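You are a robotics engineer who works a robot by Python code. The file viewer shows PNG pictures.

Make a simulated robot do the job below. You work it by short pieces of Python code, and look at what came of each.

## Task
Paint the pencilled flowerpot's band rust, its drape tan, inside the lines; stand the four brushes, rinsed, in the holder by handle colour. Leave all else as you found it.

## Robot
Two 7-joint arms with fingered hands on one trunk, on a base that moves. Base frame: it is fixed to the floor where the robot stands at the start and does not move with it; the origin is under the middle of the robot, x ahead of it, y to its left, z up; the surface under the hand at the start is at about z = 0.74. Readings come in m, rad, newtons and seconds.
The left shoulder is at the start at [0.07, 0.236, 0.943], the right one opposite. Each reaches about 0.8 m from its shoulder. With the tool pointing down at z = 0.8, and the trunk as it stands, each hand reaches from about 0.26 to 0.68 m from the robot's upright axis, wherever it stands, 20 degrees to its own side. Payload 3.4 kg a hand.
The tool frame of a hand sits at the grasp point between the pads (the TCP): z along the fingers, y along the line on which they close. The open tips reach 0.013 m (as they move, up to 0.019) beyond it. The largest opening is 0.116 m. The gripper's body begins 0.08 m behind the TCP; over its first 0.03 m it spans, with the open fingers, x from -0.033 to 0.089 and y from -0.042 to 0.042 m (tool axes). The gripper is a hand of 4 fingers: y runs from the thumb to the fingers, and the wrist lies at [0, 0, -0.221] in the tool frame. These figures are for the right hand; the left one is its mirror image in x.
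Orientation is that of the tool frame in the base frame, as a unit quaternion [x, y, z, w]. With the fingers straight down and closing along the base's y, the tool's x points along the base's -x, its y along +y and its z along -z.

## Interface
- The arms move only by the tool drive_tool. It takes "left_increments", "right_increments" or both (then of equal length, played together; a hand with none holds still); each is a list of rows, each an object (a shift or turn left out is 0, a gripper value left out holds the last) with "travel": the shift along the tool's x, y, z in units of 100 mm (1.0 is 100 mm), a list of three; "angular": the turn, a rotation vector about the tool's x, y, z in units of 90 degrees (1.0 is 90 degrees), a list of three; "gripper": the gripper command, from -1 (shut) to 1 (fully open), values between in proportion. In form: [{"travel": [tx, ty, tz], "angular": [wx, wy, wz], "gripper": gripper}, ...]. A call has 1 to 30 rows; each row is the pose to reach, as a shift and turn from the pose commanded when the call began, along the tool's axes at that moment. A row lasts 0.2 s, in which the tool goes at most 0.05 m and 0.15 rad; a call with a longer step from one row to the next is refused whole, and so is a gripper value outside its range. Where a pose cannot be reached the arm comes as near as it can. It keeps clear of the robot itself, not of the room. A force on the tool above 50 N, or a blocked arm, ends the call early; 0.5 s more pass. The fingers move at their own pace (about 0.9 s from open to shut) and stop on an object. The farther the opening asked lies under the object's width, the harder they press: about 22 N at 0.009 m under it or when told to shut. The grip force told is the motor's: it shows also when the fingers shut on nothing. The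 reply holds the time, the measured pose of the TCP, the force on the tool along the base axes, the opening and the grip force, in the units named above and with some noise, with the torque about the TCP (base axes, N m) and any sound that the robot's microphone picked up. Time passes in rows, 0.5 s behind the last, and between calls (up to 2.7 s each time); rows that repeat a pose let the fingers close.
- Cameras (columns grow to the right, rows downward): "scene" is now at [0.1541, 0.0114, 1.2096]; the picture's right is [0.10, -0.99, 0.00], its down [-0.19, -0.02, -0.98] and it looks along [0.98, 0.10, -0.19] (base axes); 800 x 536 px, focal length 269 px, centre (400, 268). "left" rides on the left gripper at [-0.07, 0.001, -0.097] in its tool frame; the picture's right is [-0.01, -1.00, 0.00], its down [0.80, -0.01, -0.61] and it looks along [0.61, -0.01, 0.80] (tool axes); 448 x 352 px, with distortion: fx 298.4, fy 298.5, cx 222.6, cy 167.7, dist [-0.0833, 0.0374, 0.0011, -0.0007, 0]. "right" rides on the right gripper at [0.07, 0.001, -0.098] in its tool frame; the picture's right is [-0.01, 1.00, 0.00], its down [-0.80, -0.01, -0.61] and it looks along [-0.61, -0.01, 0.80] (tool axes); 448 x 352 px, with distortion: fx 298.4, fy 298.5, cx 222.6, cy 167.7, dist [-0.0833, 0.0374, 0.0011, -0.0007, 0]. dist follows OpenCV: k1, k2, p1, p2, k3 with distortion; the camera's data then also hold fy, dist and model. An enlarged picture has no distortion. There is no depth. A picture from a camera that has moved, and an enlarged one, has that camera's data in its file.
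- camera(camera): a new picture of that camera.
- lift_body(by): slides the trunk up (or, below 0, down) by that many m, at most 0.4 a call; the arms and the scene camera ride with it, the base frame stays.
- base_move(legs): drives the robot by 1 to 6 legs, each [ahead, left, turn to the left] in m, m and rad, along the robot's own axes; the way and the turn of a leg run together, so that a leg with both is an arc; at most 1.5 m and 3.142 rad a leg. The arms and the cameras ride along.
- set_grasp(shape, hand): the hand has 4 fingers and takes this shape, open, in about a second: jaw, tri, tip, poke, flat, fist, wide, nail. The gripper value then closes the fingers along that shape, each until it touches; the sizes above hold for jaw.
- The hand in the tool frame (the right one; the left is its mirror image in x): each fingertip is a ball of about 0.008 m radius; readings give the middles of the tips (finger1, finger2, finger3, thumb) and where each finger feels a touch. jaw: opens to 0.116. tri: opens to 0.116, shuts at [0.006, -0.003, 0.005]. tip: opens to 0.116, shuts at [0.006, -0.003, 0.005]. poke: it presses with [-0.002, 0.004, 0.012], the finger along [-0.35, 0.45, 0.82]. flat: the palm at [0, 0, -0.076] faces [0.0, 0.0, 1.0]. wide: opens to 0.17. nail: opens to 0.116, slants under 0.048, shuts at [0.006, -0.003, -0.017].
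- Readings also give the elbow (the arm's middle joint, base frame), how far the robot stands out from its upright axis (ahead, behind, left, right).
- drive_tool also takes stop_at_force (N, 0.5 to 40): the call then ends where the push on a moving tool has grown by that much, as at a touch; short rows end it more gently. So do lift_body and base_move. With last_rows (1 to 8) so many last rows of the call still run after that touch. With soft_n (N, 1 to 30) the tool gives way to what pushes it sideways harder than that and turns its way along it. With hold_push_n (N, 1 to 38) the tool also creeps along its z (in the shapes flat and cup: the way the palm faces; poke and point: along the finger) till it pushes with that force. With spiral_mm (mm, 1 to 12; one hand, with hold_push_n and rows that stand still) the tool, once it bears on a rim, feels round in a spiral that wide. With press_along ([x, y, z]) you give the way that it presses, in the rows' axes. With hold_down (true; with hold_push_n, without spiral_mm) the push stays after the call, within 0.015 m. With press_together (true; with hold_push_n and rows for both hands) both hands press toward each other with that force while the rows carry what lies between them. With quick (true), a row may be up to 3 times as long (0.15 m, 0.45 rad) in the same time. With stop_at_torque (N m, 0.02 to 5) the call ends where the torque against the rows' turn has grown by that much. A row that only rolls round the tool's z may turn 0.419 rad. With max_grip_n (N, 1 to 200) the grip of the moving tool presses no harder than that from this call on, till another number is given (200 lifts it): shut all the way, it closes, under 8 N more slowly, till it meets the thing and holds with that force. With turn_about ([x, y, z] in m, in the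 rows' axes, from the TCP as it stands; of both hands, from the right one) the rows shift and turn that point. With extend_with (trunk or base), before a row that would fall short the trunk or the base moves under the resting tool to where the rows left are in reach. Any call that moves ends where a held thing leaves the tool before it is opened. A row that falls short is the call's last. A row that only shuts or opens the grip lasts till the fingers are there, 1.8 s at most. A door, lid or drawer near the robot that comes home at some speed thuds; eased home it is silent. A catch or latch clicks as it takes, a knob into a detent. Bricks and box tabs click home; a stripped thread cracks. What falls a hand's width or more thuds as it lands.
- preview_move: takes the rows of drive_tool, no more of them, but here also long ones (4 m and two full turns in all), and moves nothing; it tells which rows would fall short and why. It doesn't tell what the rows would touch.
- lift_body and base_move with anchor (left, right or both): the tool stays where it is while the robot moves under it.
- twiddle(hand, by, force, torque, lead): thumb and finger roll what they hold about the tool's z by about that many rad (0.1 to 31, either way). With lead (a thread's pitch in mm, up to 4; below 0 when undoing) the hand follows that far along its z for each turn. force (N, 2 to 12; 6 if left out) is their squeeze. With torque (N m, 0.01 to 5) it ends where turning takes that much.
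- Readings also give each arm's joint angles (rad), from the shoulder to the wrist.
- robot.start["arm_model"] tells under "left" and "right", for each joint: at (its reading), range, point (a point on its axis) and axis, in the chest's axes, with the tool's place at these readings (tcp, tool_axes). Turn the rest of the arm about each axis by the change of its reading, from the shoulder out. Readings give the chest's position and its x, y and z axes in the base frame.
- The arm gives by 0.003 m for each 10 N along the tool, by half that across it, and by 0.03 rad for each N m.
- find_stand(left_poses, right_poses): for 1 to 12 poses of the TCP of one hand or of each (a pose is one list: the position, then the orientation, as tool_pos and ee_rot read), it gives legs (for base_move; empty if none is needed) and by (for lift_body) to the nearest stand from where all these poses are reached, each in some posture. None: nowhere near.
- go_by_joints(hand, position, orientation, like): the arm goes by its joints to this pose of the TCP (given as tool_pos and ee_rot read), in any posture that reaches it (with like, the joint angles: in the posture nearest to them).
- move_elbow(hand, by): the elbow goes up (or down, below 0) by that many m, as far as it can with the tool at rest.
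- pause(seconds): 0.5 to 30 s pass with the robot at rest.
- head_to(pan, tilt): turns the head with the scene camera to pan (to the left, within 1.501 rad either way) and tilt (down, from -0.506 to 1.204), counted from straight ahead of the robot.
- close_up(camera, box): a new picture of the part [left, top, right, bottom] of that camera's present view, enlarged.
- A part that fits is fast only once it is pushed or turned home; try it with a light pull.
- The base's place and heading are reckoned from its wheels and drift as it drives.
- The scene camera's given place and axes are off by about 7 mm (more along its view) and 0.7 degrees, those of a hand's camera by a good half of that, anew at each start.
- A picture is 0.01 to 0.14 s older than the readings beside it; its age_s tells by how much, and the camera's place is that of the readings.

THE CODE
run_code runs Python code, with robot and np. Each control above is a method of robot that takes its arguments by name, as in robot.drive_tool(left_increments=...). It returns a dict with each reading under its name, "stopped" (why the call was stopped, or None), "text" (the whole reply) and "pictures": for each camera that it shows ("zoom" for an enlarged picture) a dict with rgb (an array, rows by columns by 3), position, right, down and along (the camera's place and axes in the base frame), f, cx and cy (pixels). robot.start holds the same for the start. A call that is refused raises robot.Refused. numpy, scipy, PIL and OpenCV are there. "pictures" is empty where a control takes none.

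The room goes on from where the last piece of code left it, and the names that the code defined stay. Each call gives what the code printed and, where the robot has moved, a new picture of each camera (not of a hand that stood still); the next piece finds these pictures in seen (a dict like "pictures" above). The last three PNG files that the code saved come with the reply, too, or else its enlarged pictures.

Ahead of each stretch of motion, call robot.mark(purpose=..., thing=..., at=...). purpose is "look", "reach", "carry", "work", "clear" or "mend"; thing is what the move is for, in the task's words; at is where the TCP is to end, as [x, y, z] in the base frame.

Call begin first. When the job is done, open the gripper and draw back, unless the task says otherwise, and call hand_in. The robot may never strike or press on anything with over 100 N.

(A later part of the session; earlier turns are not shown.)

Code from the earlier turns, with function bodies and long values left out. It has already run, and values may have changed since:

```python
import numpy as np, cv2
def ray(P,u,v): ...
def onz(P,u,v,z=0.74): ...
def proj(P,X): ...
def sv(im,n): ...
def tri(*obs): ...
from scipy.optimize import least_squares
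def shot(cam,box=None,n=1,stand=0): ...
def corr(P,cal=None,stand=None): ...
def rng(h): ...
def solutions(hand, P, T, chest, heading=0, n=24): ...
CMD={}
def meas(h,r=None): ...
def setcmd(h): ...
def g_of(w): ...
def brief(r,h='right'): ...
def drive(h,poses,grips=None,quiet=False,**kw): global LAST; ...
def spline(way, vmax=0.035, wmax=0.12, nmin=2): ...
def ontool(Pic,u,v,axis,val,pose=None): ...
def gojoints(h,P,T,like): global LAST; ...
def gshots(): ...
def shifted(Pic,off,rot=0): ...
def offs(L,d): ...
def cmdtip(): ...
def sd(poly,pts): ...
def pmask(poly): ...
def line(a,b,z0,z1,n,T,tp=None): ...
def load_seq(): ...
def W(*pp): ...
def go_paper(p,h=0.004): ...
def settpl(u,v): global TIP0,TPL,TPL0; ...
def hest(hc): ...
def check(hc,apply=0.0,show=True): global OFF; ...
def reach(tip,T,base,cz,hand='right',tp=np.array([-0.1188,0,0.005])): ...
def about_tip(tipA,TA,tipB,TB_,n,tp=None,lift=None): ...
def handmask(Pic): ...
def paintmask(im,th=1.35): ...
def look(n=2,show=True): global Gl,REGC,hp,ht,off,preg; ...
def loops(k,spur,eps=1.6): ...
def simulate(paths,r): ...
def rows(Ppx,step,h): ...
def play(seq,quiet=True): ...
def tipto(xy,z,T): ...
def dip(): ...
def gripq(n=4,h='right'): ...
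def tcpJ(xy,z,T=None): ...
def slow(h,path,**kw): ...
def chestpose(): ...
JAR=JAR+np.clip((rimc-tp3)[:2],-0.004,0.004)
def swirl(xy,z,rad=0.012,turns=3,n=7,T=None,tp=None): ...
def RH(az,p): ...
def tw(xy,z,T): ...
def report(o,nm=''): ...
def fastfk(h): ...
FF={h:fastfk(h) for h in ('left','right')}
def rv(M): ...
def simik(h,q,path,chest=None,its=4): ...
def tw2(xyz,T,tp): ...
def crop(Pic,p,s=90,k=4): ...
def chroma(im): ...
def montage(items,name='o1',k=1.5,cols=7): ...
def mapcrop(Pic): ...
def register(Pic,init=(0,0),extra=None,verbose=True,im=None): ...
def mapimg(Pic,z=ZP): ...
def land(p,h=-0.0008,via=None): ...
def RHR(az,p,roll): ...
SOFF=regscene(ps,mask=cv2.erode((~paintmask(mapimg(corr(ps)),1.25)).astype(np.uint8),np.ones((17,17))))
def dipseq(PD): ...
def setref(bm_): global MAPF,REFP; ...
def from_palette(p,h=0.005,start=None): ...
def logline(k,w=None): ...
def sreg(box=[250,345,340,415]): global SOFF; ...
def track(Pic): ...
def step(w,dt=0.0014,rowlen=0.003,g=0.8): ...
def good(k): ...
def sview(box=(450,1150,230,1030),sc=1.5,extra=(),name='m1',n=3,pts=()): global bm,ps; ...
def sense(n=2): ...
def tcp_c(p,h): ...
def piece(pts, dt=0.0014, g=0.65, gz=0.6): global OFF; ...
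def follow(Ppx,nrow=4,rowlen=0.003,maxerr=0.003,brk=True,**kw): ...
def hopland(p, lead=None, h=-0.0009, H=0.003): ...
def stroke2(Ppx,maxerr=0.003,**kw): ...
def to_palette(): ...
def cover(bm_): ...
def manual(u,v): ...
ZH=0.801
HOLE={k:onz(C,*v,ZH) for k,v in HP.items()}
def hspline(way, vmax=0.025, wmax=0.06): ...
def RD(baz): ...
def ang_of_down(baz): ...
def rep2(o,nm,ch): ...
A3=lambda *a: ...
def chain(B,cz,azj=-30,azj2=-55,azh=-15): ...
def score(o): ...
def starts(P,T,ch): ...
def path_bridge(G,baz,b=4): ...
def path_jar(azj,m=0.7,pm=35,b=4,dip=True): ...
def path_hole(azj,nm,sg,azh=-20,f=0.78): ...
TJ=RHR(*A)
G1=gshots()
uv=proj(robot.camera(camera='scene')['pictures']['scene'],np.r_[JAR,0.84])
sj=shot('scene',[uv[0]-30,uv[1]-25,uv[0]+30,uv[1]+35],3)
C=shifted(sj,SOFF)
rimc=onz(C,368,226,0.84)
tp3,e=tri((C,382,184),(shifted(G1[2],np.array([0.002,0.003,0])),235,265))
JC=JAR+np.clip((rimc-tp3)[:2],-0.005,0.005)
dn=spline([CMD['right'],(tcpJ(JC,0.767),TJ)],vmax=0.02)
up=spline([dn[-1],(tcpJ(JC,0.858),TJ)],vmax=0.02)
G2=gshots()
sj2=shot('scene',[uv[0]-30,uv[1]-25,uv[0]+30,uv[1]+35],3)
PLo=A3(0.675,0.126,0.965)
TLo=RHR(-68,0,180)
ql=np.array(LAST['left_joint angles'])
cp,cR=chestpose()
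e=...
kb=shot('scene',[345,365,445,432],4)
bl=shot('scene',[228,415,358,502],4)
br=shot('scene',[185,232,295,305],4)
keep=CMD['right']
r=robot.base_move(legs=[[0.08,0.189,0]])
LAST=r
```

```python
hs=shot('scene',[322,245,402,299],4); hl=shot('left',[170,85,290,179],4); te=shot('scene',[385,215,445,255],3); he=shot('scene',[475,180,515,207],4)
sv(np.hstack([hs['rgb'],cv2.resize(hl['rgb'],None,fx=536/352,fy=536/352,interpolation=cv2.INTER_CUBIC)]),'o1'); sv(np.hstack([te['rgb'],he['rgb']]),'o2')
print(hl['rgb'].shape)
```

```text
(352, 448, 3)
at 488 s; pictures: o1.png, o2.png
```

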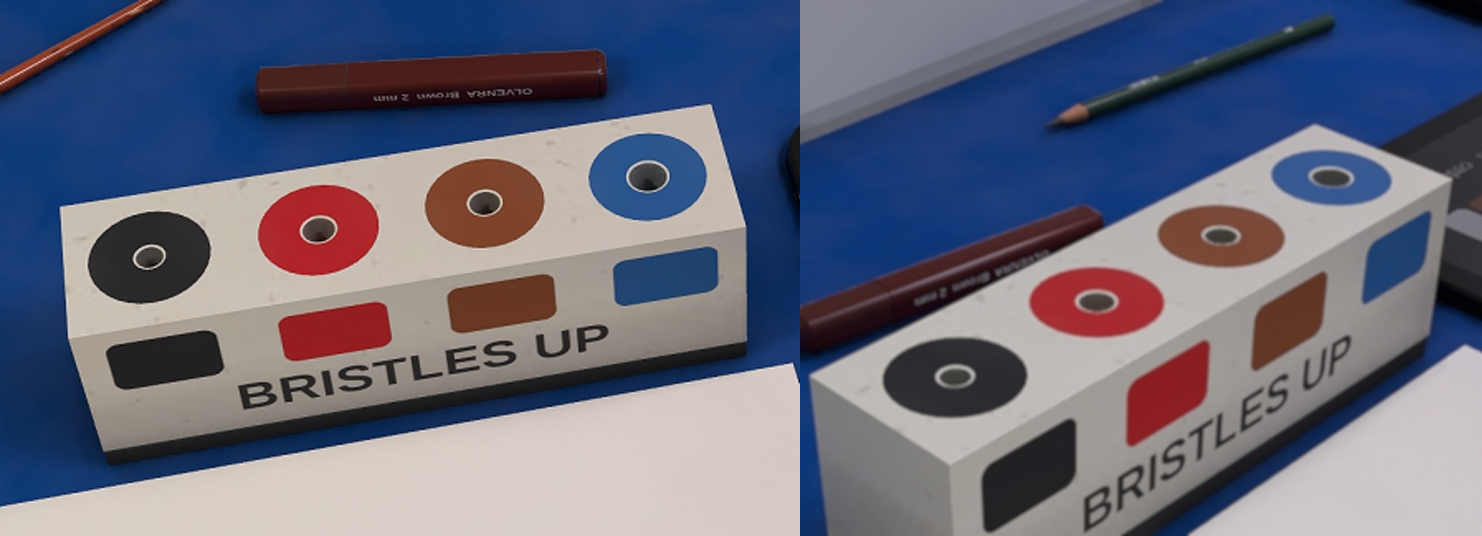

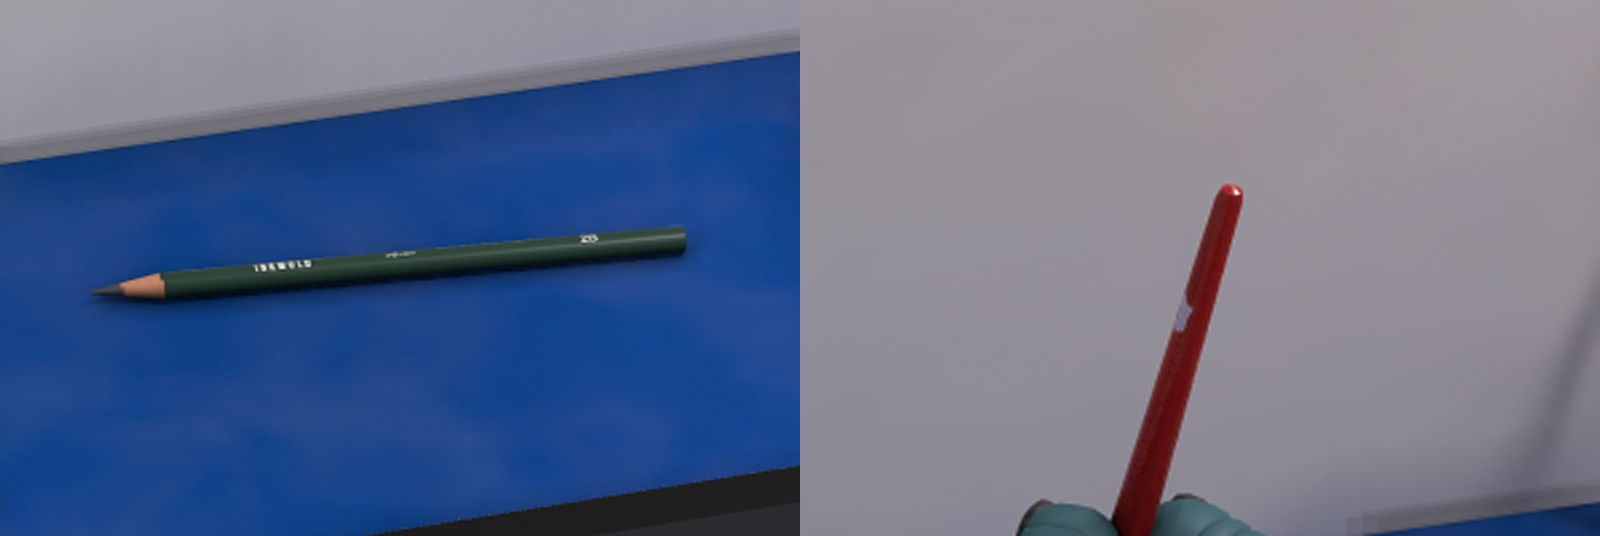

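```python
s=536/352; un=lambda u,v,o=800:((u-o+0.5)/s-0.5,(v+0.5)/s-0.5)
HS={'black':(149.5,257),'red':(318.5,229.5),'brown':(484.5,203),'blue':(647,176.5)}
HL={'black':un(955,376),'red':un(1097,301.5),'brown':un(1221,235.5),'blue':un(1331.5,177)}
for k in HS:
    X,e=tri((corr(hs),*HS[k]),(corr(hl),*HL[k])); print(k,X,e,onz(corr(hs),*HS[k],ZH).round(4),onz(corr(hl),*HL[k],ZH).round(4))
HOLE_old=HOLE; HOLE={k:onz(corr(hs),*HS[k],ZH) for k in HS}
P,T=meas('right'); print('end',ontool(he,430,191,2,0.006),ontool(he,430,191,0,0.081),'grip',ontool(he,333,520,0,0.0245))
q0=LAST['right_joint angles']; Pc=CMD['right'][0]; ch=chestpose()
endT=A3(0.083,0,0.0065)
res=[]
for azh in (-20,-10):
  for sg in (-1,1):
    for azm,pm_ in ((-25,0),(-10,0),(0,0),(-20,20),(-20,-15)):
        h=(azh,0,sg*180); PH=HOLE['red']+[0,0,0.012]-RHR(*h)@endT
        p=hspline([(Pc,(-30,0,0)),(A3(0.775,-0.09,0.965),(azm,pm_,sg*135)),(PH+[-0.01,-0.01,0.03],(azh,0,sg*177)),(PH,h)],vmax=0.025,wmax=0.06)
        o=simik('right',q0,p,ch); print(azh,sg,azm,pm_,end=' '); rep2(o,'',ch)
```

```text
black [0.88   0.0959 0.8024] [0.0001, 0.0001] [0.8813 0.0955 0.801 ] [0.8808 0.0941 0.801 ]
red [0.8613 0.0495 0.8022] [0.0004, 0.0004] [0.8628 0.049  0.801 ] [0.8615 0.0482 0.801 ]
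brown [0.8427 0.0031 0.802 ] [0.0006, 0.0006] [0.8441 0.0025 0.801 ] [0.8426 0.0022 0.801 ]
blue [ 0.8238 -0.043   0.8021] [0.0008, 0.0008] [ 0.8257 -0.0439  0.801 ] [ 0.8235 -0.0438  0.801 ]
end [ 0.08052527 -0.00065209  0.006     ] [ 0.081      -0.00101804  0.00528198] grip [ 0.0245     -0.00080204  0.00329138]
-20 -1 -25 0                n 55 step 0.07 margin 0.43(j4) q4 1.47..2.08 err 0.0000 elbz 0.93 end [ 0.1   0.09 -0.33  1.47 -1.48 -0.67  0.04] [0.36 0.04 0.93]
-20 -1 -10 0                n 56 step 0.07 margin 0.46(j4) q4 1.47..2.06 err 0.0000 elbz 0.93 end [ 0.13  0.16 -0.41  1.47 -1.41 -0.73  0.05] [0.37 0.02 0.93]
-20 -1 0 0                n 58 step 0.07 margin 0.44(j1) q4 1.47..2.05 err 0.0000 elbz 0.93 end [ 0.13  0.15 -0.39  1.47 -1.43 -0.72  0.05] [0.37 0.02 0.93]
-20 -1 -20 20                n 57 step 0.08 margin 0.31(j4) q4 1.47..2.20 err 0.0000 elbz 0.94 end [ 0.36  0.46 -0.86  1.47 -1.09 -1.05  0.19] [ 0.41 -0.05  0.97]
-20 -1 -20 -15                n 56 step 0.17 margin 0.03(j2) q4 1.55..2.05 err 0.1618 elbz 0.93 end [ 0.15 -0.37  0.48  1.55 -0.73  0.17 -1.54] [0.37 0.14 0.95]
-20 1 -25 0                n 55 step 0.14 margin 0.03(j7) q4 1.47..2.08 err 0.1193 elbz 0.93 end [ 0.06 -0.11 -0.12  1.47  1.43  0.48  2.97] [0.35 0.08 0.93]
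-20 1 -10 0                n 56 step 0.14 margin 0.03(j7) q4 1.47..2.06 err 0.1085 elbz 0.93 end [ 0.06 -0.11 -0.12  1.47  1.43  0.48  2.97] [0.35 0.08 0.93]
-20 1 0 0                n 58 step 0.08 margin 0.03(j7) q4 1.47..2.05 err 0.0622 elbz 0.93 end [ 0.1   0.08 -0.32  1.47  1.64  0.65  2.97] [0.36 0.04 0.93]
-20 1 -20 20                n 57 step 0.31 margin 0.03(j7) q4 1.47..2.25 err 0.4399 elbz 0.93 end [ 0.06 -0.11 -0.12  1.47  1.43  0.48  2.97] [0.35 0.08 0.93]
-20 1 -20 -15                n 56 step 0.10 margin 0.03(j7) q4 1.47..2.05 err 0.0628 elbz 0.93 end [ 0.06 -0.07 -0.17  1.47  1.48  0.52  2.97] [0.35 0.07 0.93]
-10 -1 -25 0                n 56 step 0.09 margin 0.44(j4) q4 1.54..2.08 err 0.0000 elbz 0.93 end [ 0.06  0.21 -0.32  1.54 -1.42 -0.48  0.07] [0.35 0.   0.93]
-10 -1 -10 0                n 56 step 0.08 margin 0.46(j4) q4 1.54..2.06 err 0.0000 elbz 0.94 end [ 0.09  0.28 -0.4   1.54 -1.36 -0.55  0.09] [ 0.35 -0.01  0.94]
-10 -1 0 0                n 57 step 0.08 margin 0.46(j4) q4 1.54..2.05 err 0.0000 elbz 0.94 end [ 0.08  0.26 -0.38  1.54 -1.37 -0.54  0.09] [ 0.35 -0.01  0.94]
-10 -1 -20 20                n 57 step 0.08 margin 0.30(j4) q4 1.54..2.21 err 0.0000 elbz 0.94 end [ 0.27  0.54 -0.76  1.54 -1.15 -0.81  0.23] [ 0.39 -0.07  0.97]
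-10 -1 -20 -15                n 57 step 0.27 margin 0.03(j2) q4 1.54..2.05 err 0.0056 elbz 0.93 end [ 0.01 -0.08 -0.04  1.54 -1.71 -0.22  0.06] [0.34 0.07 0.93]
-10 1 -25 0                n 56 step 0.27 margin 0.03(j7) q4 1.54..2.08 err 0.0931 elbz 0.93 end [ 0.01 -0.02 -0.09  1.54  1.51  0.27  2.97] [0.34 0.06 0.93]
-10 1 -10 0                n 56 step 0.26 margin 0.03(j7) q4 1.54..2.06 err 0.0899 elbz 0.93 end [ 0.01 -0.02 -0.09  1.54  1.51  0.27  2.97] [0.34 0.06 0.93]
-10 1 0 0                n 57 step 0.14 margin 0.03(j7) q4 1.54..2.05 err 0.0619 elbz 0.93 end [ 0.03  0.08 -0.19  1.54  1.62  0.36  2.97] [0.34 0.03 0.93]
-10 1 -20 20                n 57 step 0.27 margin 0.03(j7) q4 1.54..2.22 err 0.2971 elbz 0.93 end [ 0.01 -0.02 -0.09  1.54  1.51  0.27  2.97] [0.34 0.06 0.93]
-10 1 -20 -15                n 57 step 0.21 margin 0.03(j7) q4 1.54..2.05 err 0.0619 elbz 0.93 end [ 0.01 -0.02 -0.1   1.54  1.52  0.27  2.97] [0.34 0.06 0.93]
at 488 s; pictures: none, as the robot has not moved
```

```python
ZH=0.802; HOLE={k:onz(corr(hs),*HS[k],ZH) for k in HS}; endT=A3(0.082,-0.001,0.006); tipR=A3(-0.1175,0.002,0.001)
def upright(az,roll,a,b):
    # hand angles that put the brush from a (top) to b (bottom) plumb
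    f=lambda x:(RHR(az,x[0],roll+x[1])@(b-a))[:2]*1000
    x=least_squares(f,[0,0]).x; return (az,x[0],roll+x[1])
h=upright(-20,-180,tipR,endT); print(h); TH=RHR(*h); PH=HOLE['red']+[0,0,0.012]-TH@endT
p=hspline([(Pc,(-30,0,0)),(A3(0.775,-0.09,0.965),(-12,0,-135)),(PH+[-0.01,-0.01,0.03],(-20,h[1],-177)),(PH,h)],vmax=0.025,wmax=0.06); rep2(simik('right',q0,p,ch),'',ch)
print('lowest end',min((P+T@endT)[2] for P,T in p),'lowest tip',min((P+T@tipR)[2] for P,T in p))
robot.mark(purpose='carry',thing='rinsed red brush to its hole in the holder',at=PH.tolist())
r=slow('right',p); gripq()
def holeview(nm,n=3):
    global vl,vs
    ul=proj(corr(robot.camera(camera='left')['pictures']['left']|{'cam':'left'}),HOLE[nm]); us=proj(corr(robot.camera(camera='scene')['pictures']['scene']|{'cam':'scene'}),HOLE[nm])
    vl=shot('left',[ul[0]-37,ul[1]-42,ul[0]+37,ul[1]+16],n); vs=shot('scene',[us[0]-30,us[1]-30,us[0]+30,us[1]+10],n)
    sv(cv2.resize(vl['rgb'],None,fx=2,fy=2,interpolation=cv2.INTER_CUBIC),'o1'); sv(vs['rgb'],'o2')
holeview('red')
```

```text
(-20, np.float64(1.4355216677320157), np.float64(-179.1384742654348))
               n 56 step 0.07 margin 0.46(j4) q4 1.49..2.06 err 0.0000 elbz 0.93 end [ 0.14  0.17 -0.42  1.49 -1.34 -0.74  0.02] [0.37 0.01 0.94]
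lowest end 0.8140000000000001 lowest tip 0.8588494970992917
t 500.1 stop None pos [0.8567 0.0516 0.8953] F [-0.2, -0.4, 0.4] M [0.02, 0.0, 0.01] w 0.0028 gf 4.0 q [0.126, 0.168, -0.407, 1.508, -1.347, -0.733, 0.01] elb [0.3673, 0.0188, 0.9332]
   err mm [-1.5  1.2 -0.8] mrad [2.1 0.2 0.8]
w 0.0028 z offsets mm [np.float64(1.5), np.float64(0.5), np.float64(1.2), np.float64(1.0)] tips y [ 9.   9.9 -8.8 -9.3]
at 500 s; pictures: scene, right, left, o1.png, o2.png
```

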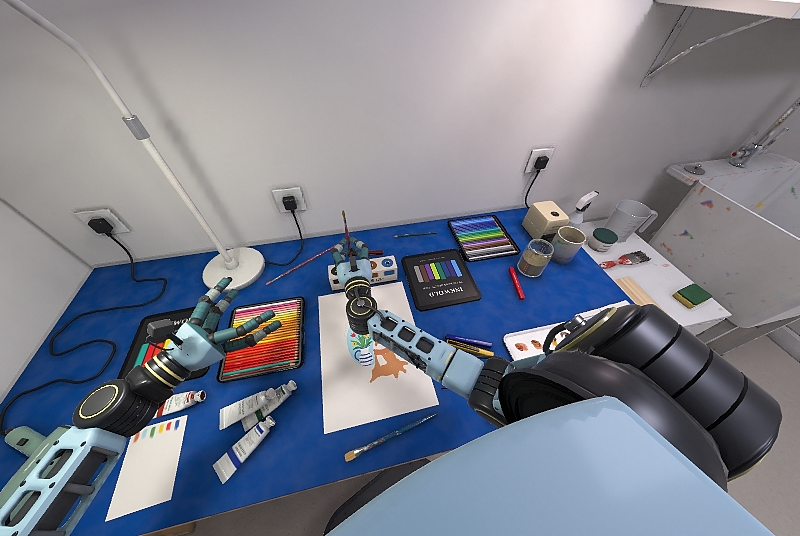

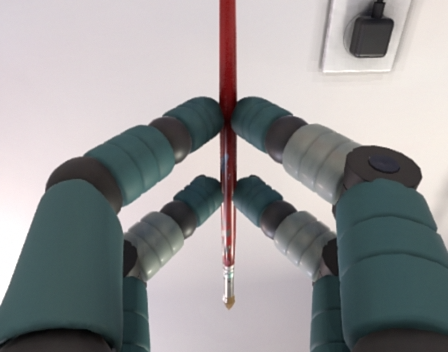

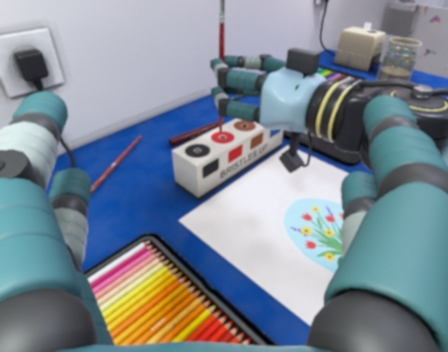

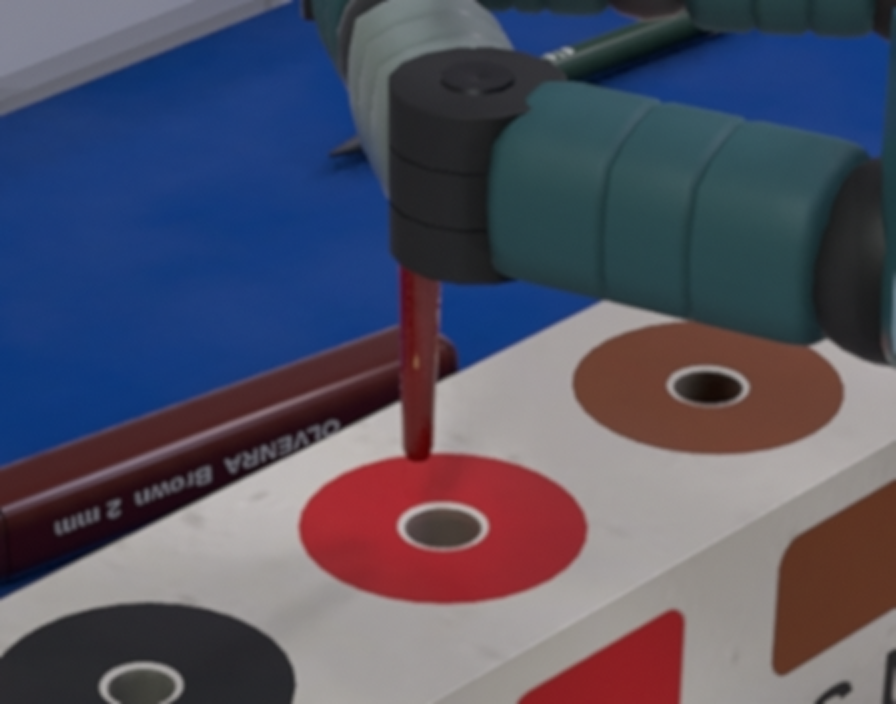

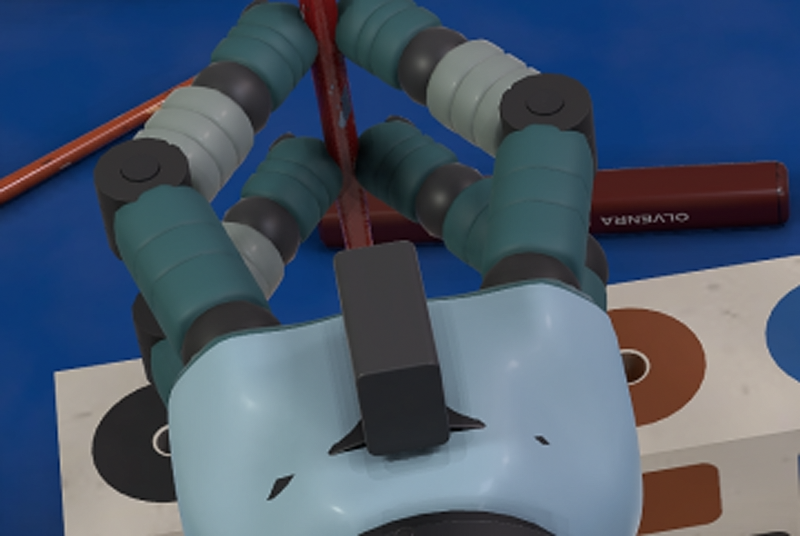

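```python
def axis_from(views):
    # views: (Pic, (u,v),(u,v)) lines; returns a function z -> xy of the planes' intersection
    N=[];D=[]
    for Pic,a,b in views:
        o,d1=ray(Pic,*a); _,d2=ray(Pic,*b); n=np.cross(d1,d2); n/=np.linalg.norm(n); N.append(n); D.append(n@o)
    N=np.array(N);D=np.array(D)
    return lambda z:np.linalg.solve(N[:,:2],D-N[:,2]*z)
h2=lambda u,v:((u+0.5)/2-0.5,(v+0.5)/2-0.5)
Cl=corr(vl); dl=HOLE['red']-onz(Cl,*h2(443,526),ZH); Cl['position']=Cl['position']+dl; print('left shift',dl)
Cs=corr(vs); ds=HOLE['brown']-onz(Cs,631,367,ZH); print('scene shift',ds); Cs['position']=Cs['position']+ds
ax=axis_from([(Cl,h2(420.5,285),h2(418,445)),(Cs,(318,10),(358,238))])
for z in (0.812,0.85,0.9): print(z,((ax(z)-HOLE['red'][:2])*1000).round(1))
o,d=ray(Cl,*h2(418,449)); xy=ax(0.815); t=((xy-o[:2])@d[:2])/(d[:2]@d[:2]); print('dome centre',o+t*d)
P,T=meas('right'); print('kin',((P+T@endT-HOLE['red'])*1000).round(1))
```

```text
left shift [ 0.00066639 -0.00419308  0.        ]
scene shift [0.00078232 0.00111945 0.        ]
0.812 [1.7 4.1]
0.85 [1.5 3.8]
0.9 [1.3 3.4]
dome centre [0.86367313 0.05340482 0.81468347]
kin [-1.5  1.3 11.2]
at 500 s; pictures: none, as the robot has not moved
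```

```python
Pc=CMD['right'][0]; d=A3(-0.0017,-0.004,-0.008)
robot.mark(purpose='carry',thing='red brush into its hole',at=(PH+[-0.0017,-0.004,-0.048]).tolist())
r=drive('right',[(Pc+d*A3(a,a,b),TH) for a,b in ((0.4,0.2),(0.85,0.55),(1,0.85),(1,1))]); holeview('red')
```

```text
t 501.3 stop None pos [0.8554 0.0477 0.8875] F [0.6, 0.1, -0.4] M [0.04, 0.03, 0.06] w 0.0028 gf 4.6 q [0.122, 0.178, -0.408, 1.484, -1.37, -0.73, 0.054] elb [0.3645, 0.0168, 0.9323]
   err mm [-1.1  1.3 -0.6] mrad [3.8 1.3 2.4]
at 501 s; pictures: scene, right, o1.png, o2.png
```

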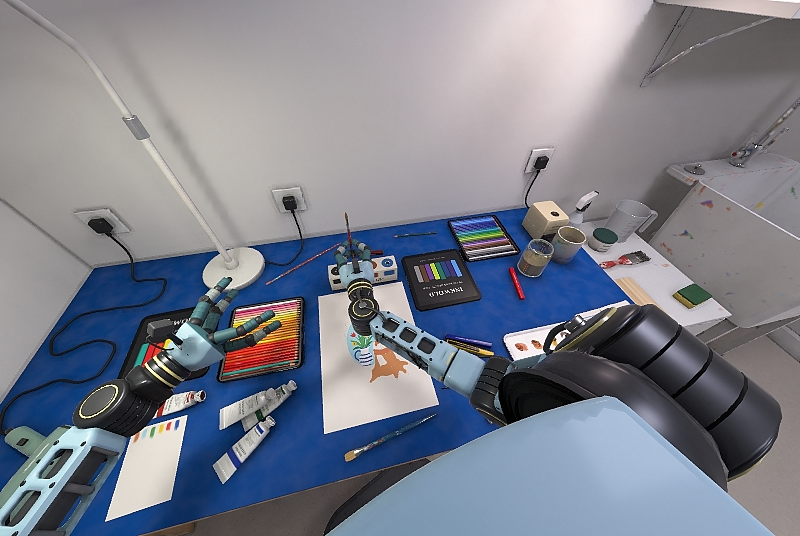

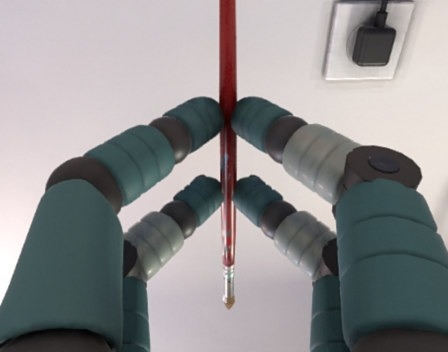

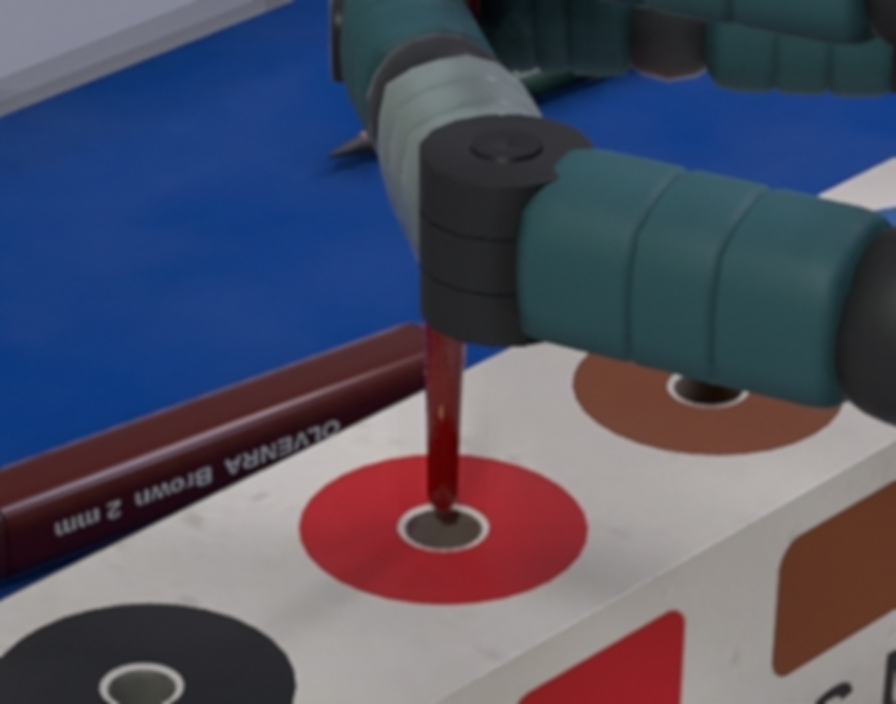

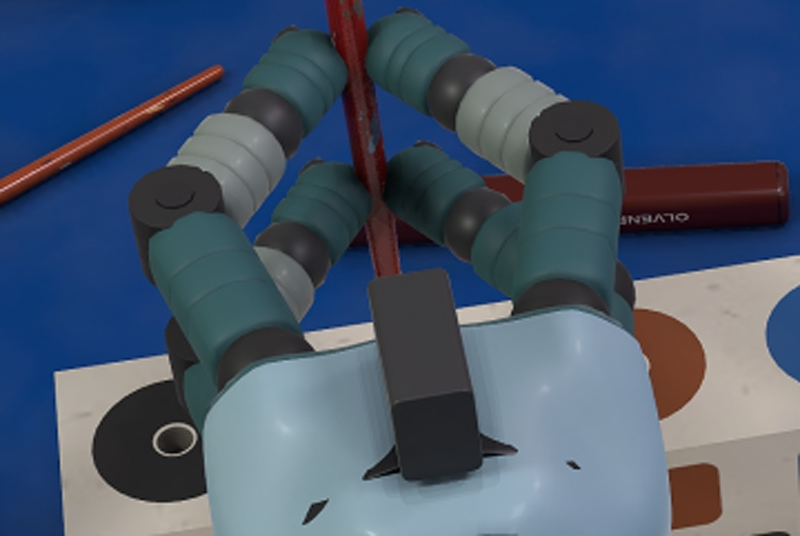

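```python
Cl=corr(vl); Cl['position']=Cl['position']+HOLE['red']-onz(Cl,*h2(443,526),ZH)
Cs=corr(vs); Cs['position']=Cs['position']+HOLE['black']-onz(Cs,175,440,ZH)
ax=axis_from([(Cl,h2(445.5,350),h2(443,495)),(Cs,(346,10),(388,270))]); e=ax(0.806)-HOLE['red'][:2]; print(e*1000)
if np.linalg.norm(e)<0.002:
    Pc=CMD['right'][0]; zs=[0.002,0.005,0.008,0.012,0.017,0.022,0.027,0.032,0.036,0.039,0.041]
    r=drive('right',[(Pc+np.r_[-e*0.7,-z],TH) for z in zs],stop_at_force=3); gripq(); print(r.get('sound'))
    lz=shot('left',[170,55,340,189],2); sv(cv2.resize(lz['rgb'],None,fx=2.5,fy=2.5,interpolation=cv2.INTER_CUBIC),'o1')
```

```text
[ 0.88862549 -2.10922019]
at 501 s; pictures: none, as the robot has not moved
```

```python
print('black ref',HOLE['black']-onz(corr(vs),175,440,ZH))
vs2=shot('scene',[335,205,375,232],4); vs3=shot('scene',[330,232,376,263],4)
sv(np.hstack([vs2['rgb'],vs3['rgb']]),'o1')
def sameview(Pic,ref):
    Q=corr(Pic); R=corr(ref); print(np.round((Q['position']-R['position'])*1000,1)); return Q
for z in (0.81,0.85,0.90,0.95):
    print(z,proj(Cs,np.r_[HOLE['red'][:2],z]).round(1),(proj(Cl,np.r_[HOLE['red'][:2],z])*2+0.5).round(1))
im=vs['rgb'].copy()
a,b=[proj(Cs,np.r_[HOLE['red'][:2],z]) for z in (0.802,0.93)]; cv2.line(im,tuple(np.round(a).astype(int).tolist()),tuple(np.round(b).astype(int).tolist()),(255,255,0),1); sv(cv2.resize(im[:400,250:550],None,fx=3,fy=3),'o2')
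```

```text
black ref [ 2.70425119e-04 -4.95298810e-05  0.00000000e+00]
0.81 [397.8 379.4] [443.7 469.5]
0.85 [374.6 254.8] [447.3 166.9]
0.9 [343.   84.3] [ 452.5 -266. ]
0.95 [ 307.9 -104.8] [ 458.6 -774.6]
at 501 s; pictures: o1.png, o2.png
```

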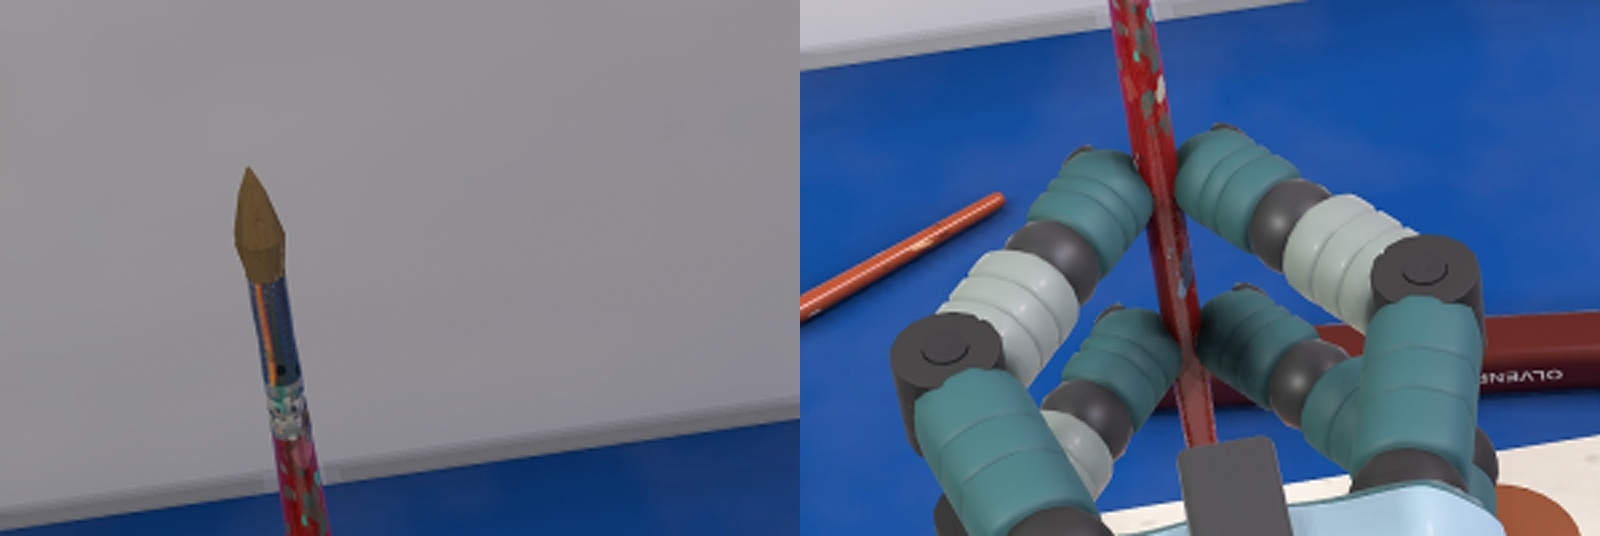

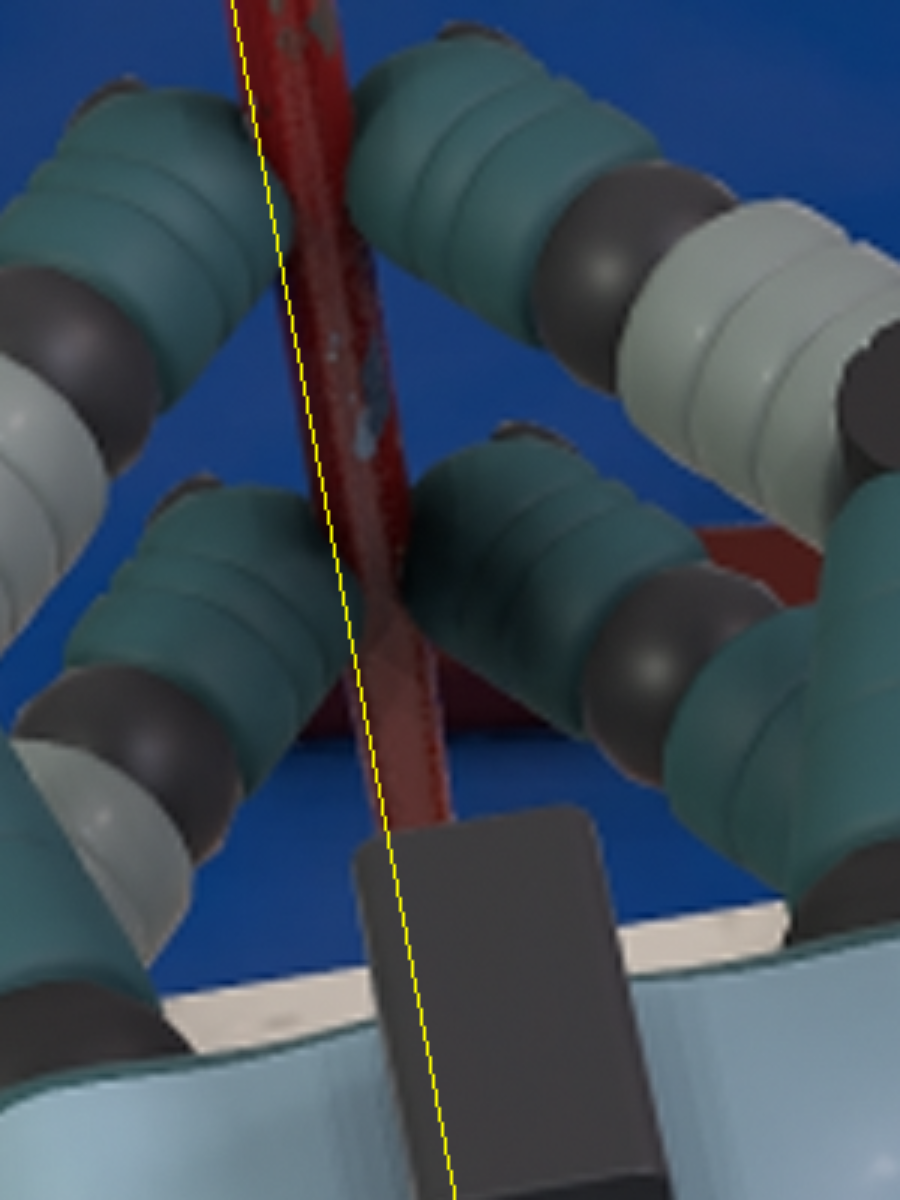

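```python
Pc=CMD['right'][0]; zs=[0.001,0.004,0.008,0.012,0.017,0.022,0.027,0.032,0.036,0.039,0.041]; e=A3(0.0005,-0.0014)
r=drive('right',[(Pc+np.r_[-e*(1+z/0.1),-z],TH) for z in zs],stop_at_force=3); gripq(); print(r.get('sound'))
lz=shot('left',[170,55,340,189],2); sv(cv2.resize(lz['rgb'],None,fx=2.5,fy=2.5,interpolation=cv2.INTER_CUBIC),'o1')
```

```text
t 503.9 stop None pos [0.8551 0.0498 0.8469] F [0.4, 0.0, -0.1] M [-0.02, -0.01, 0.0] w 0.0028 gf 4.5 q [0.155, 0.176, -0.463, 1.318, -1.504, -0.757, 0.264] elb [0.3709, 0.0174, 0.9351]
   err mm [-0.7  1.4 -0.2] mrad [ 1.9 -1.2  3.8]
w 0.0028 z offsets mm [np.float64(1.2), np.float64(0.6), np.float64(0.9), np.float64(0.6)] tips y [ 9.   9.9 -8.8 -9.3]
None
at 504 s; pictures: scene, right, o1.png
```

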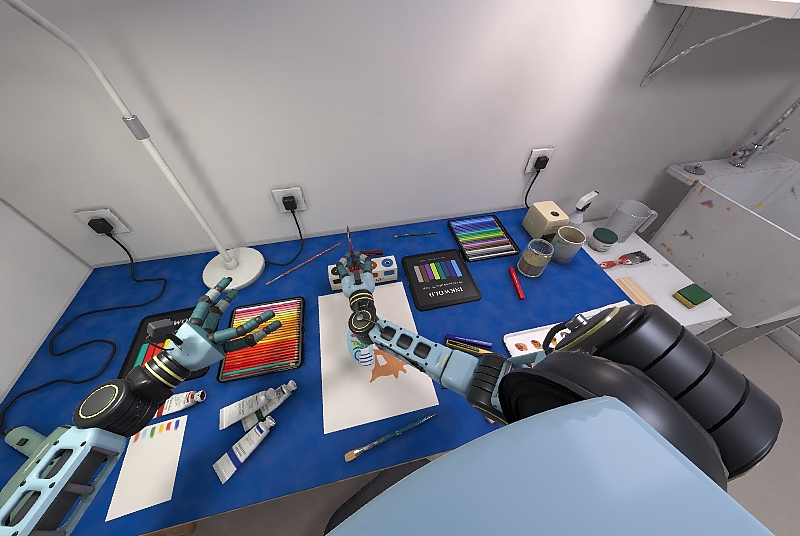

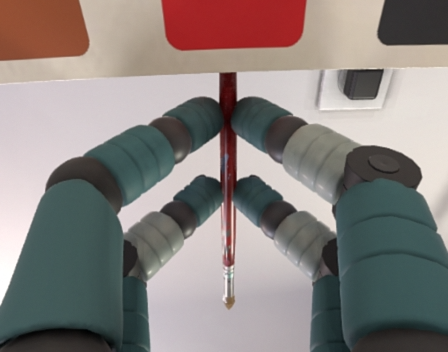

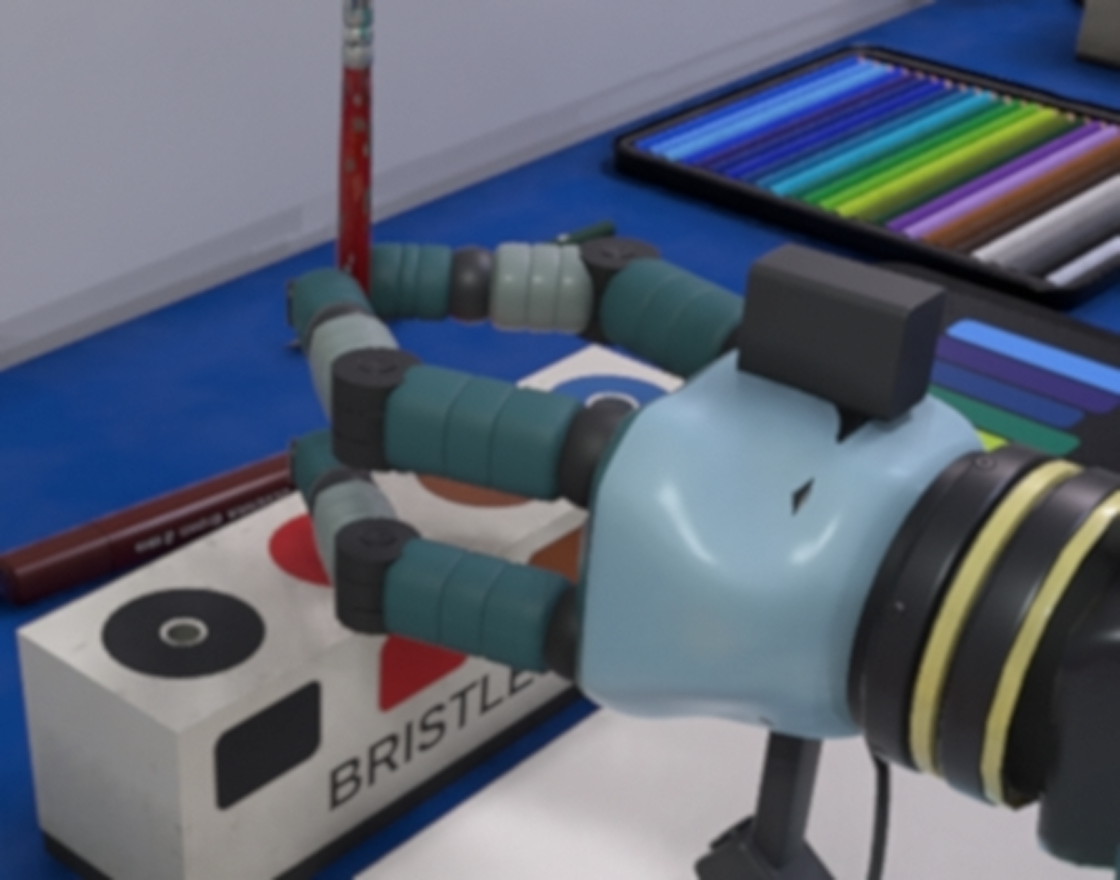

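```python
Pc=CMD['right'][0]; P1=Pc-[0,0,0.005]
r=drive('right',[(Pc-[0,0,0.003],TH),(P1,TH),(P1,TH)]+[(P1,TH)]*3,[-1,-1,-1,g_of(0.018),g_of(0.018),g_of(0.018)]); print(r.get('sound'),r['text'][:200])
Pb=P1-0.06*TH[:,2]+[0,0,0.025]
robot.mark(purpose='clear',thing='the red brush in the holder',at=Pb.tolist())
r=drive('right',spline([(P1,TH),(P1-0.025*TH[:,2]+[0,0,0.004],TH),(Pb,TH)],vmax=0.02)); print(r.get('sound'))
lz=shot('left',[140,10,340,200],2); sv(cv2.resize(lz['rgb'],None,fx=2.5,fy=2.5,interpolation=cv2.INTER_CUBIC),'o1')
```

```text
t 505.7 stop None pos [0.8554 0.0486 0.8407] F [0.3, 0.0, -0.7] M [0.02, 0.01, -0.01] w 0.0166 gf 0.0 q [0.162, 0.176, -0.469, 1.295, -1.517, -0.761, 0.288] elb [0.3713, 0.0162, 0.9396]
   err mm [-0.4  0.2 -1.4] mrad [3.8 1.3 2.4]
None time: 505.7
left_tool_pos: [0.7568, 0.3117, 0.964]
left_ee_rot: [0.396, 0.588, -0.394, 0.585]
left_ft_force: [0.1, -0.8, 0.0]
left_mean force: [0.09, -0.06, 0.04]
left_moment: [-0.01, 0.0, 0.03]
left_
t 507.5 stop None pos [0.797  0.0697 0.8674] F [-1.0, 0.9, 0.9] M [0.03, 0.02, 0.0] w 0.0166 gf 0.0 q [-0.042, 0.192, -0.469, 1.607, -1.47, -0.817, 0.115] elb [0.3177, 0.0129, 0.9293]
   err mm [-2.4  0.8 -1.2] mrad [-0.9 -0.7  3.8]
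None
at 507 s; pictures: scene, right, o1.png
```

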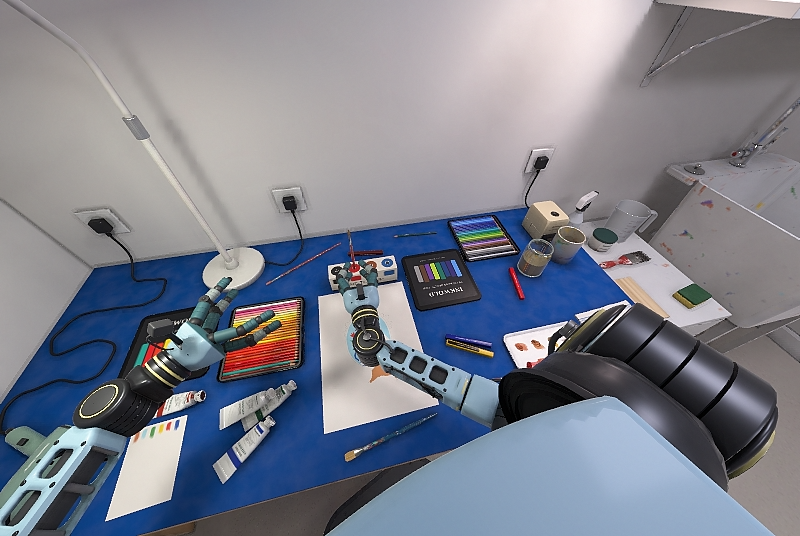

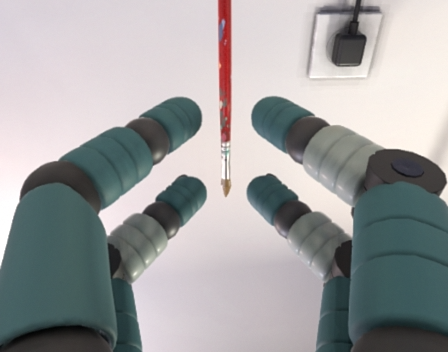

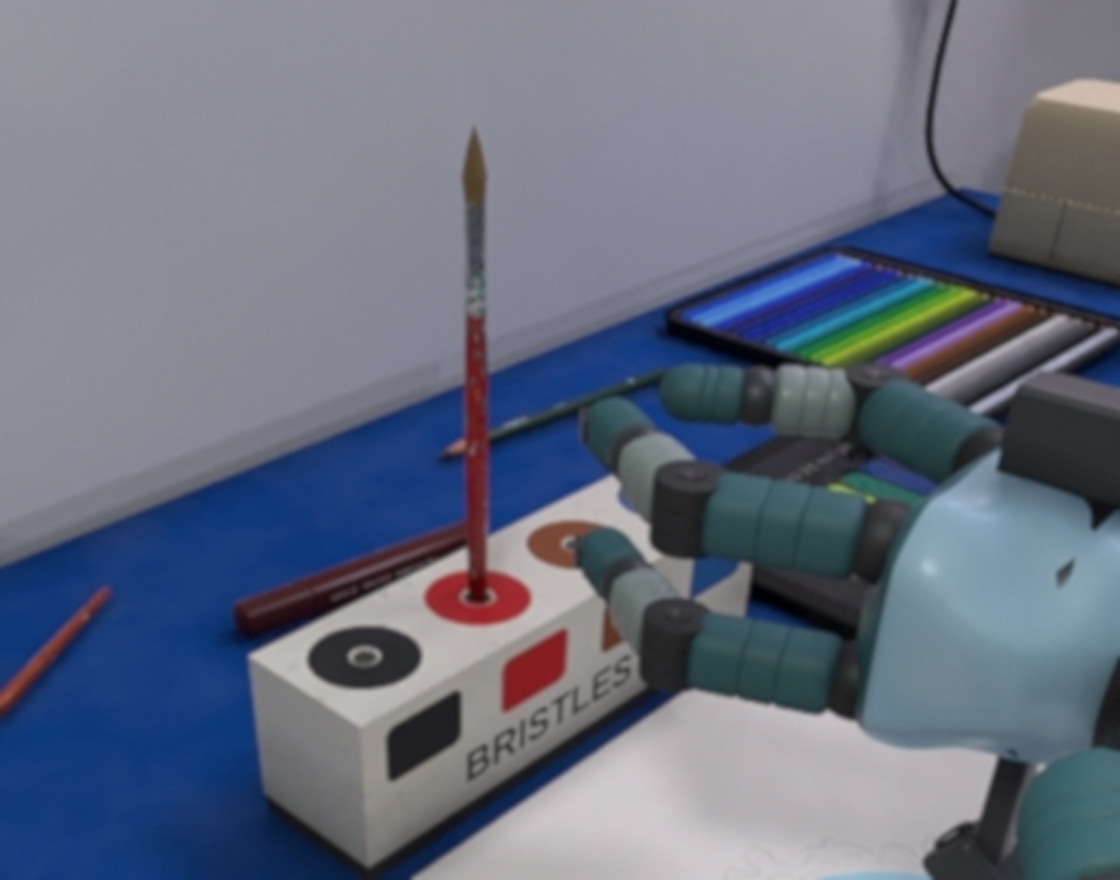

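```python
DS=(HOLE['red']-onz(shifted(HS0,SOFF),309,224.5,ZH)) if 'HS0' in globals() else HOLE['red']-(HOLE_old['red']+[-0.001,0,0.001]); DS[2]=0; print('frame shift',DS)
Ck=shifted(kb,SOFF+DS); KT=onz(Ck,732,216.5,0.7415); KE=onz(Ck,78,329,0.7415); print('black',KT.round(4),KE.round(4),np.linalg.norm(KT-KE),np.degrees(np.arctan2(*(KT-KE)[1::-1])))
Cb=shifted(bl,SOFF+DS); BT=onz(Cb,71,411,0.743); BE=onz(Cb,724,112,0.7425); print('blue',BT.round(4),BE.round(4),np.linalg.norm(BT-BE),np.degrees(np.arctan2(*(BT-BE)[1::-1])))
Cr=shifted(br,SOFF+DS); RT_=onz(Cr,77,457,0.742); RE=onz(Cr,702,139,0.7415); print('brown',RT_.round(4),RE.round(4),np.linalg.norm(RT_-RE),np.degrees(np.arctan2(*(RT_-RE)[1::-1])))
def profile(C,tip,end,z=0.743,res=0.00015):
    a=(end-tip)/np.linalg.norm(end-tip); a[2]=0; n=np.array([-a[1],a[0],0]); L=np.linalg.norm(end-tip)
    S,N=np.meshgrid(np.arange(-0.003,L+0.003,res),np.arange(-0.011,0.011,res)); X=tip+S[...,None]*a+N[...,None]*n; X[...,2]=z
    uv=proj(C,X).astype(np.float32); im=cv2.remap(C['rgb'],uv[...,0],uv[...,1],cv2.INTER_CUBIC).copy()
    for s_ in np.arange(0,L,0.01): x=int((s_+0.003)/res); cv2.line(im,(x,0),(x,8),(255,255,0),1); cv2.putText(im,'%d'%round(s_*1000),(x-8,20),0,0.35,(255,255,0),1)
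    return np.pad(im,((0,0),(0,1950-im.shape[1]),(0,0)))
sv(np.vstack([profile(Ck,KT,KE),profile(Cb,BT,BE,0.744),profile(Cr,RT_,RE)]),'o1')
def path_hole(azj,nm,sg,azh=-20,f=0.75,pm=0,azm=None):
    j=(azj,0,-180); PJ=np.r_[JAR,0.975]; PH=HOLE[nm]+[0,0,0.1]; h=(azh,0,-180+sg*180); azm=(azj+azh)/2 if azm is None else azm
    return hspline([(PJ,j),(A3(0.73,-0.14,0.97),(azm,pm,-180+sg*180*f)),(PH,h),(PH-[0,0,0.055],h)],vmax=0.04,wmax=0.1)
def search(nm,G,baz,ch,ch2=None,top_=5):
    res=[]
    for sw,q in starts(A3(*G,0.74),RD(baz),ch):
        o=simik('right',q,path_bridge(G,baz),ch,its=3); s1=score(o)
        if s1<0.05: continue
        for azj in (-25,-40,-55,-75):
            o2=simik('right',o[-1][0],path_jar(azj),ch,its=3); s2=score(o2)
            if s2<0.05: continue
            for sg in (1,-1):
              for pm_,azm in ((0,None),(22,None),(0,5)):
                o3=simik('right',o2[-1][0],path_hole(azj,nm,sg,pm=pm_,azm=azm),ch,its=3); s3=score(o3); res.append((round(min(s1,s2,s3),2),sw,azj,sg,pm_,azm,np.round([s1,s2,s3],2),q,o[-1][0].round(2),o3[-1][0].round(2)))
    res.sort(key=lambda x:-x[0]); print(nm,ch[0],len(res))
    for x in res[:top_]: print('  ',*x)
    return res
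GK=KT+(KE-KT)/np.linalg.norm(KE-KT)*0.1; ch=chestpose()
for dz in (0,0.04): R_=search('black',GK[:2],249.5,(ch[0]+[0,0,dz],ch[1]))
```

```text
frame shift [ 0.00089588 -0.00112034  0.        ]
black [ 0.3836 -0.132   0.7415] [0.4648 0.0397 0.7415] 0.18998075830897068 -115.2903009586151
blue [0.4713 0.2859 0.743 ] [0.4287 0.0808 0.7425] 0.2095363599747657 78.27324512945845
brown [1.0055 0.2869 0.742 ] [1.0435 0.0144 0.7415] 0.27521207950310433 97.9332705448357
black [0.2376 0.2884 1.2003] 30
   -0.29 75 -55 -1 22 None [ 0.11  0.31 -0.29] [-0.99  0.78  0.17  2.32  0.57 -1.28 -2.36] [-0.41  0.75  0.34  1.74  0.81 -1.52 -1.77] [ 0.56  0.29 -1.13  1.09 -1.07 -1.13 -2.72]
   -0.37 60 -55 -1 22 None [ 0.2   0.12 -0.37] [-0.93  0.53  0.21  2.32  0.49 -1.4  -2.57] [-0.29  0.52  0.46  1.74  0.59 -1.67 -1.94] [ 0.56  0.29 -1.12  1.09 -1.08 -1.13 -2.72]
   -0.75 75 -55 -1 0 5 [ 0.11  0.31 -0.75] [-0.99  0.78  0.17  2.32  0.57 -1.28 -2.36] [-0.41  0.75  0.34  1.74  0.81 -1.52 -1.77] [ 0.42  0.19 -0.82  1.09 -1.32 -0.99 -2.79]
   -0.78 60 -55 -1 0 5 [ 0.2   0.12 -0.78] [-0.93  0.53  0.21  2.32  0.49 -1.4  -2.57] [-0.29  0.52  0.46  1.74  0.59 -1.67 -1.94] [ 0.42  0.19 -0.82  1.09 -1.32 -0.99 -2.79]
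   -1.09 75 -55 -1 0 None [ 0.11  0.31 -1.09] [-0.99  0.78  0.17  2.32  0.57 -1.28 -2.36] [-0.41  0.75  0.34  1.74  0.81 -1.52 -1.77] [ 0.35  0.12 -0.67  1.09 -1.46 -0.9  -2.81]
black [0.2376 0.2884 1.2403] 54
   0.01 90 -55 -1 0 None [0.16 0.34 0.01] [-0.89  1.   -0.06  2.18  0.57 -1.09 -2.17] [-0.42  0.92  0.12  1.63  0.93 -1.28 -1.67] [ 0.32 -0.12 -0.27  0.83 -2.08 -0.75 -2.53]
   0.01 90 -55 -1 22 None [0.16 0.34 0.01] [-0.89  1.   -0.06  2.18  0.57 -1.09 -2.17] [-0.42  0.92  0.12  1.63  0.93 -1.28 -1.67] [ 0.52  0.15 -1.02  0.82 -1.29 -1.05 -2.57]
   -0.17 90 -55 -1 0 5 [ 0.16  0.34 -0.17] [-0.89  1.   -0.06  2.18  0.57 -1.09 -2.17] [-0.42  0.92  0.12  1.63  0.93 -1.28 -1.67] [ 0.35 -0.04 -0.44  0.83 -1.87 -0.82 -2.57]
   -0.2 75 -55 -1 22 None [ 0.2   0.31 -0.2 ] [-0.89  0.76  0.04  2.18  0.52 -1.2  -2.37] [-0.35  0.69  0.27  1.63  0.74 -1.44 -1.82] [ 0.51  0.14 -0.98  0.82 -1.32 -1.04 -2.57]
   -0.24 90 -40 -1 22 None [ 0.16  0.33 -0.24] [-0.89  1.   -0.06  2.18  0.57 -1.09 -2.17] [-0.42  0.92  0.12  1.63  0.93 -1.28 -1.67] [ 0.5   0.14 -0.97  0.82 -1.33 -1.03 -2.58]
at 507 s; pictures: o1.png
```

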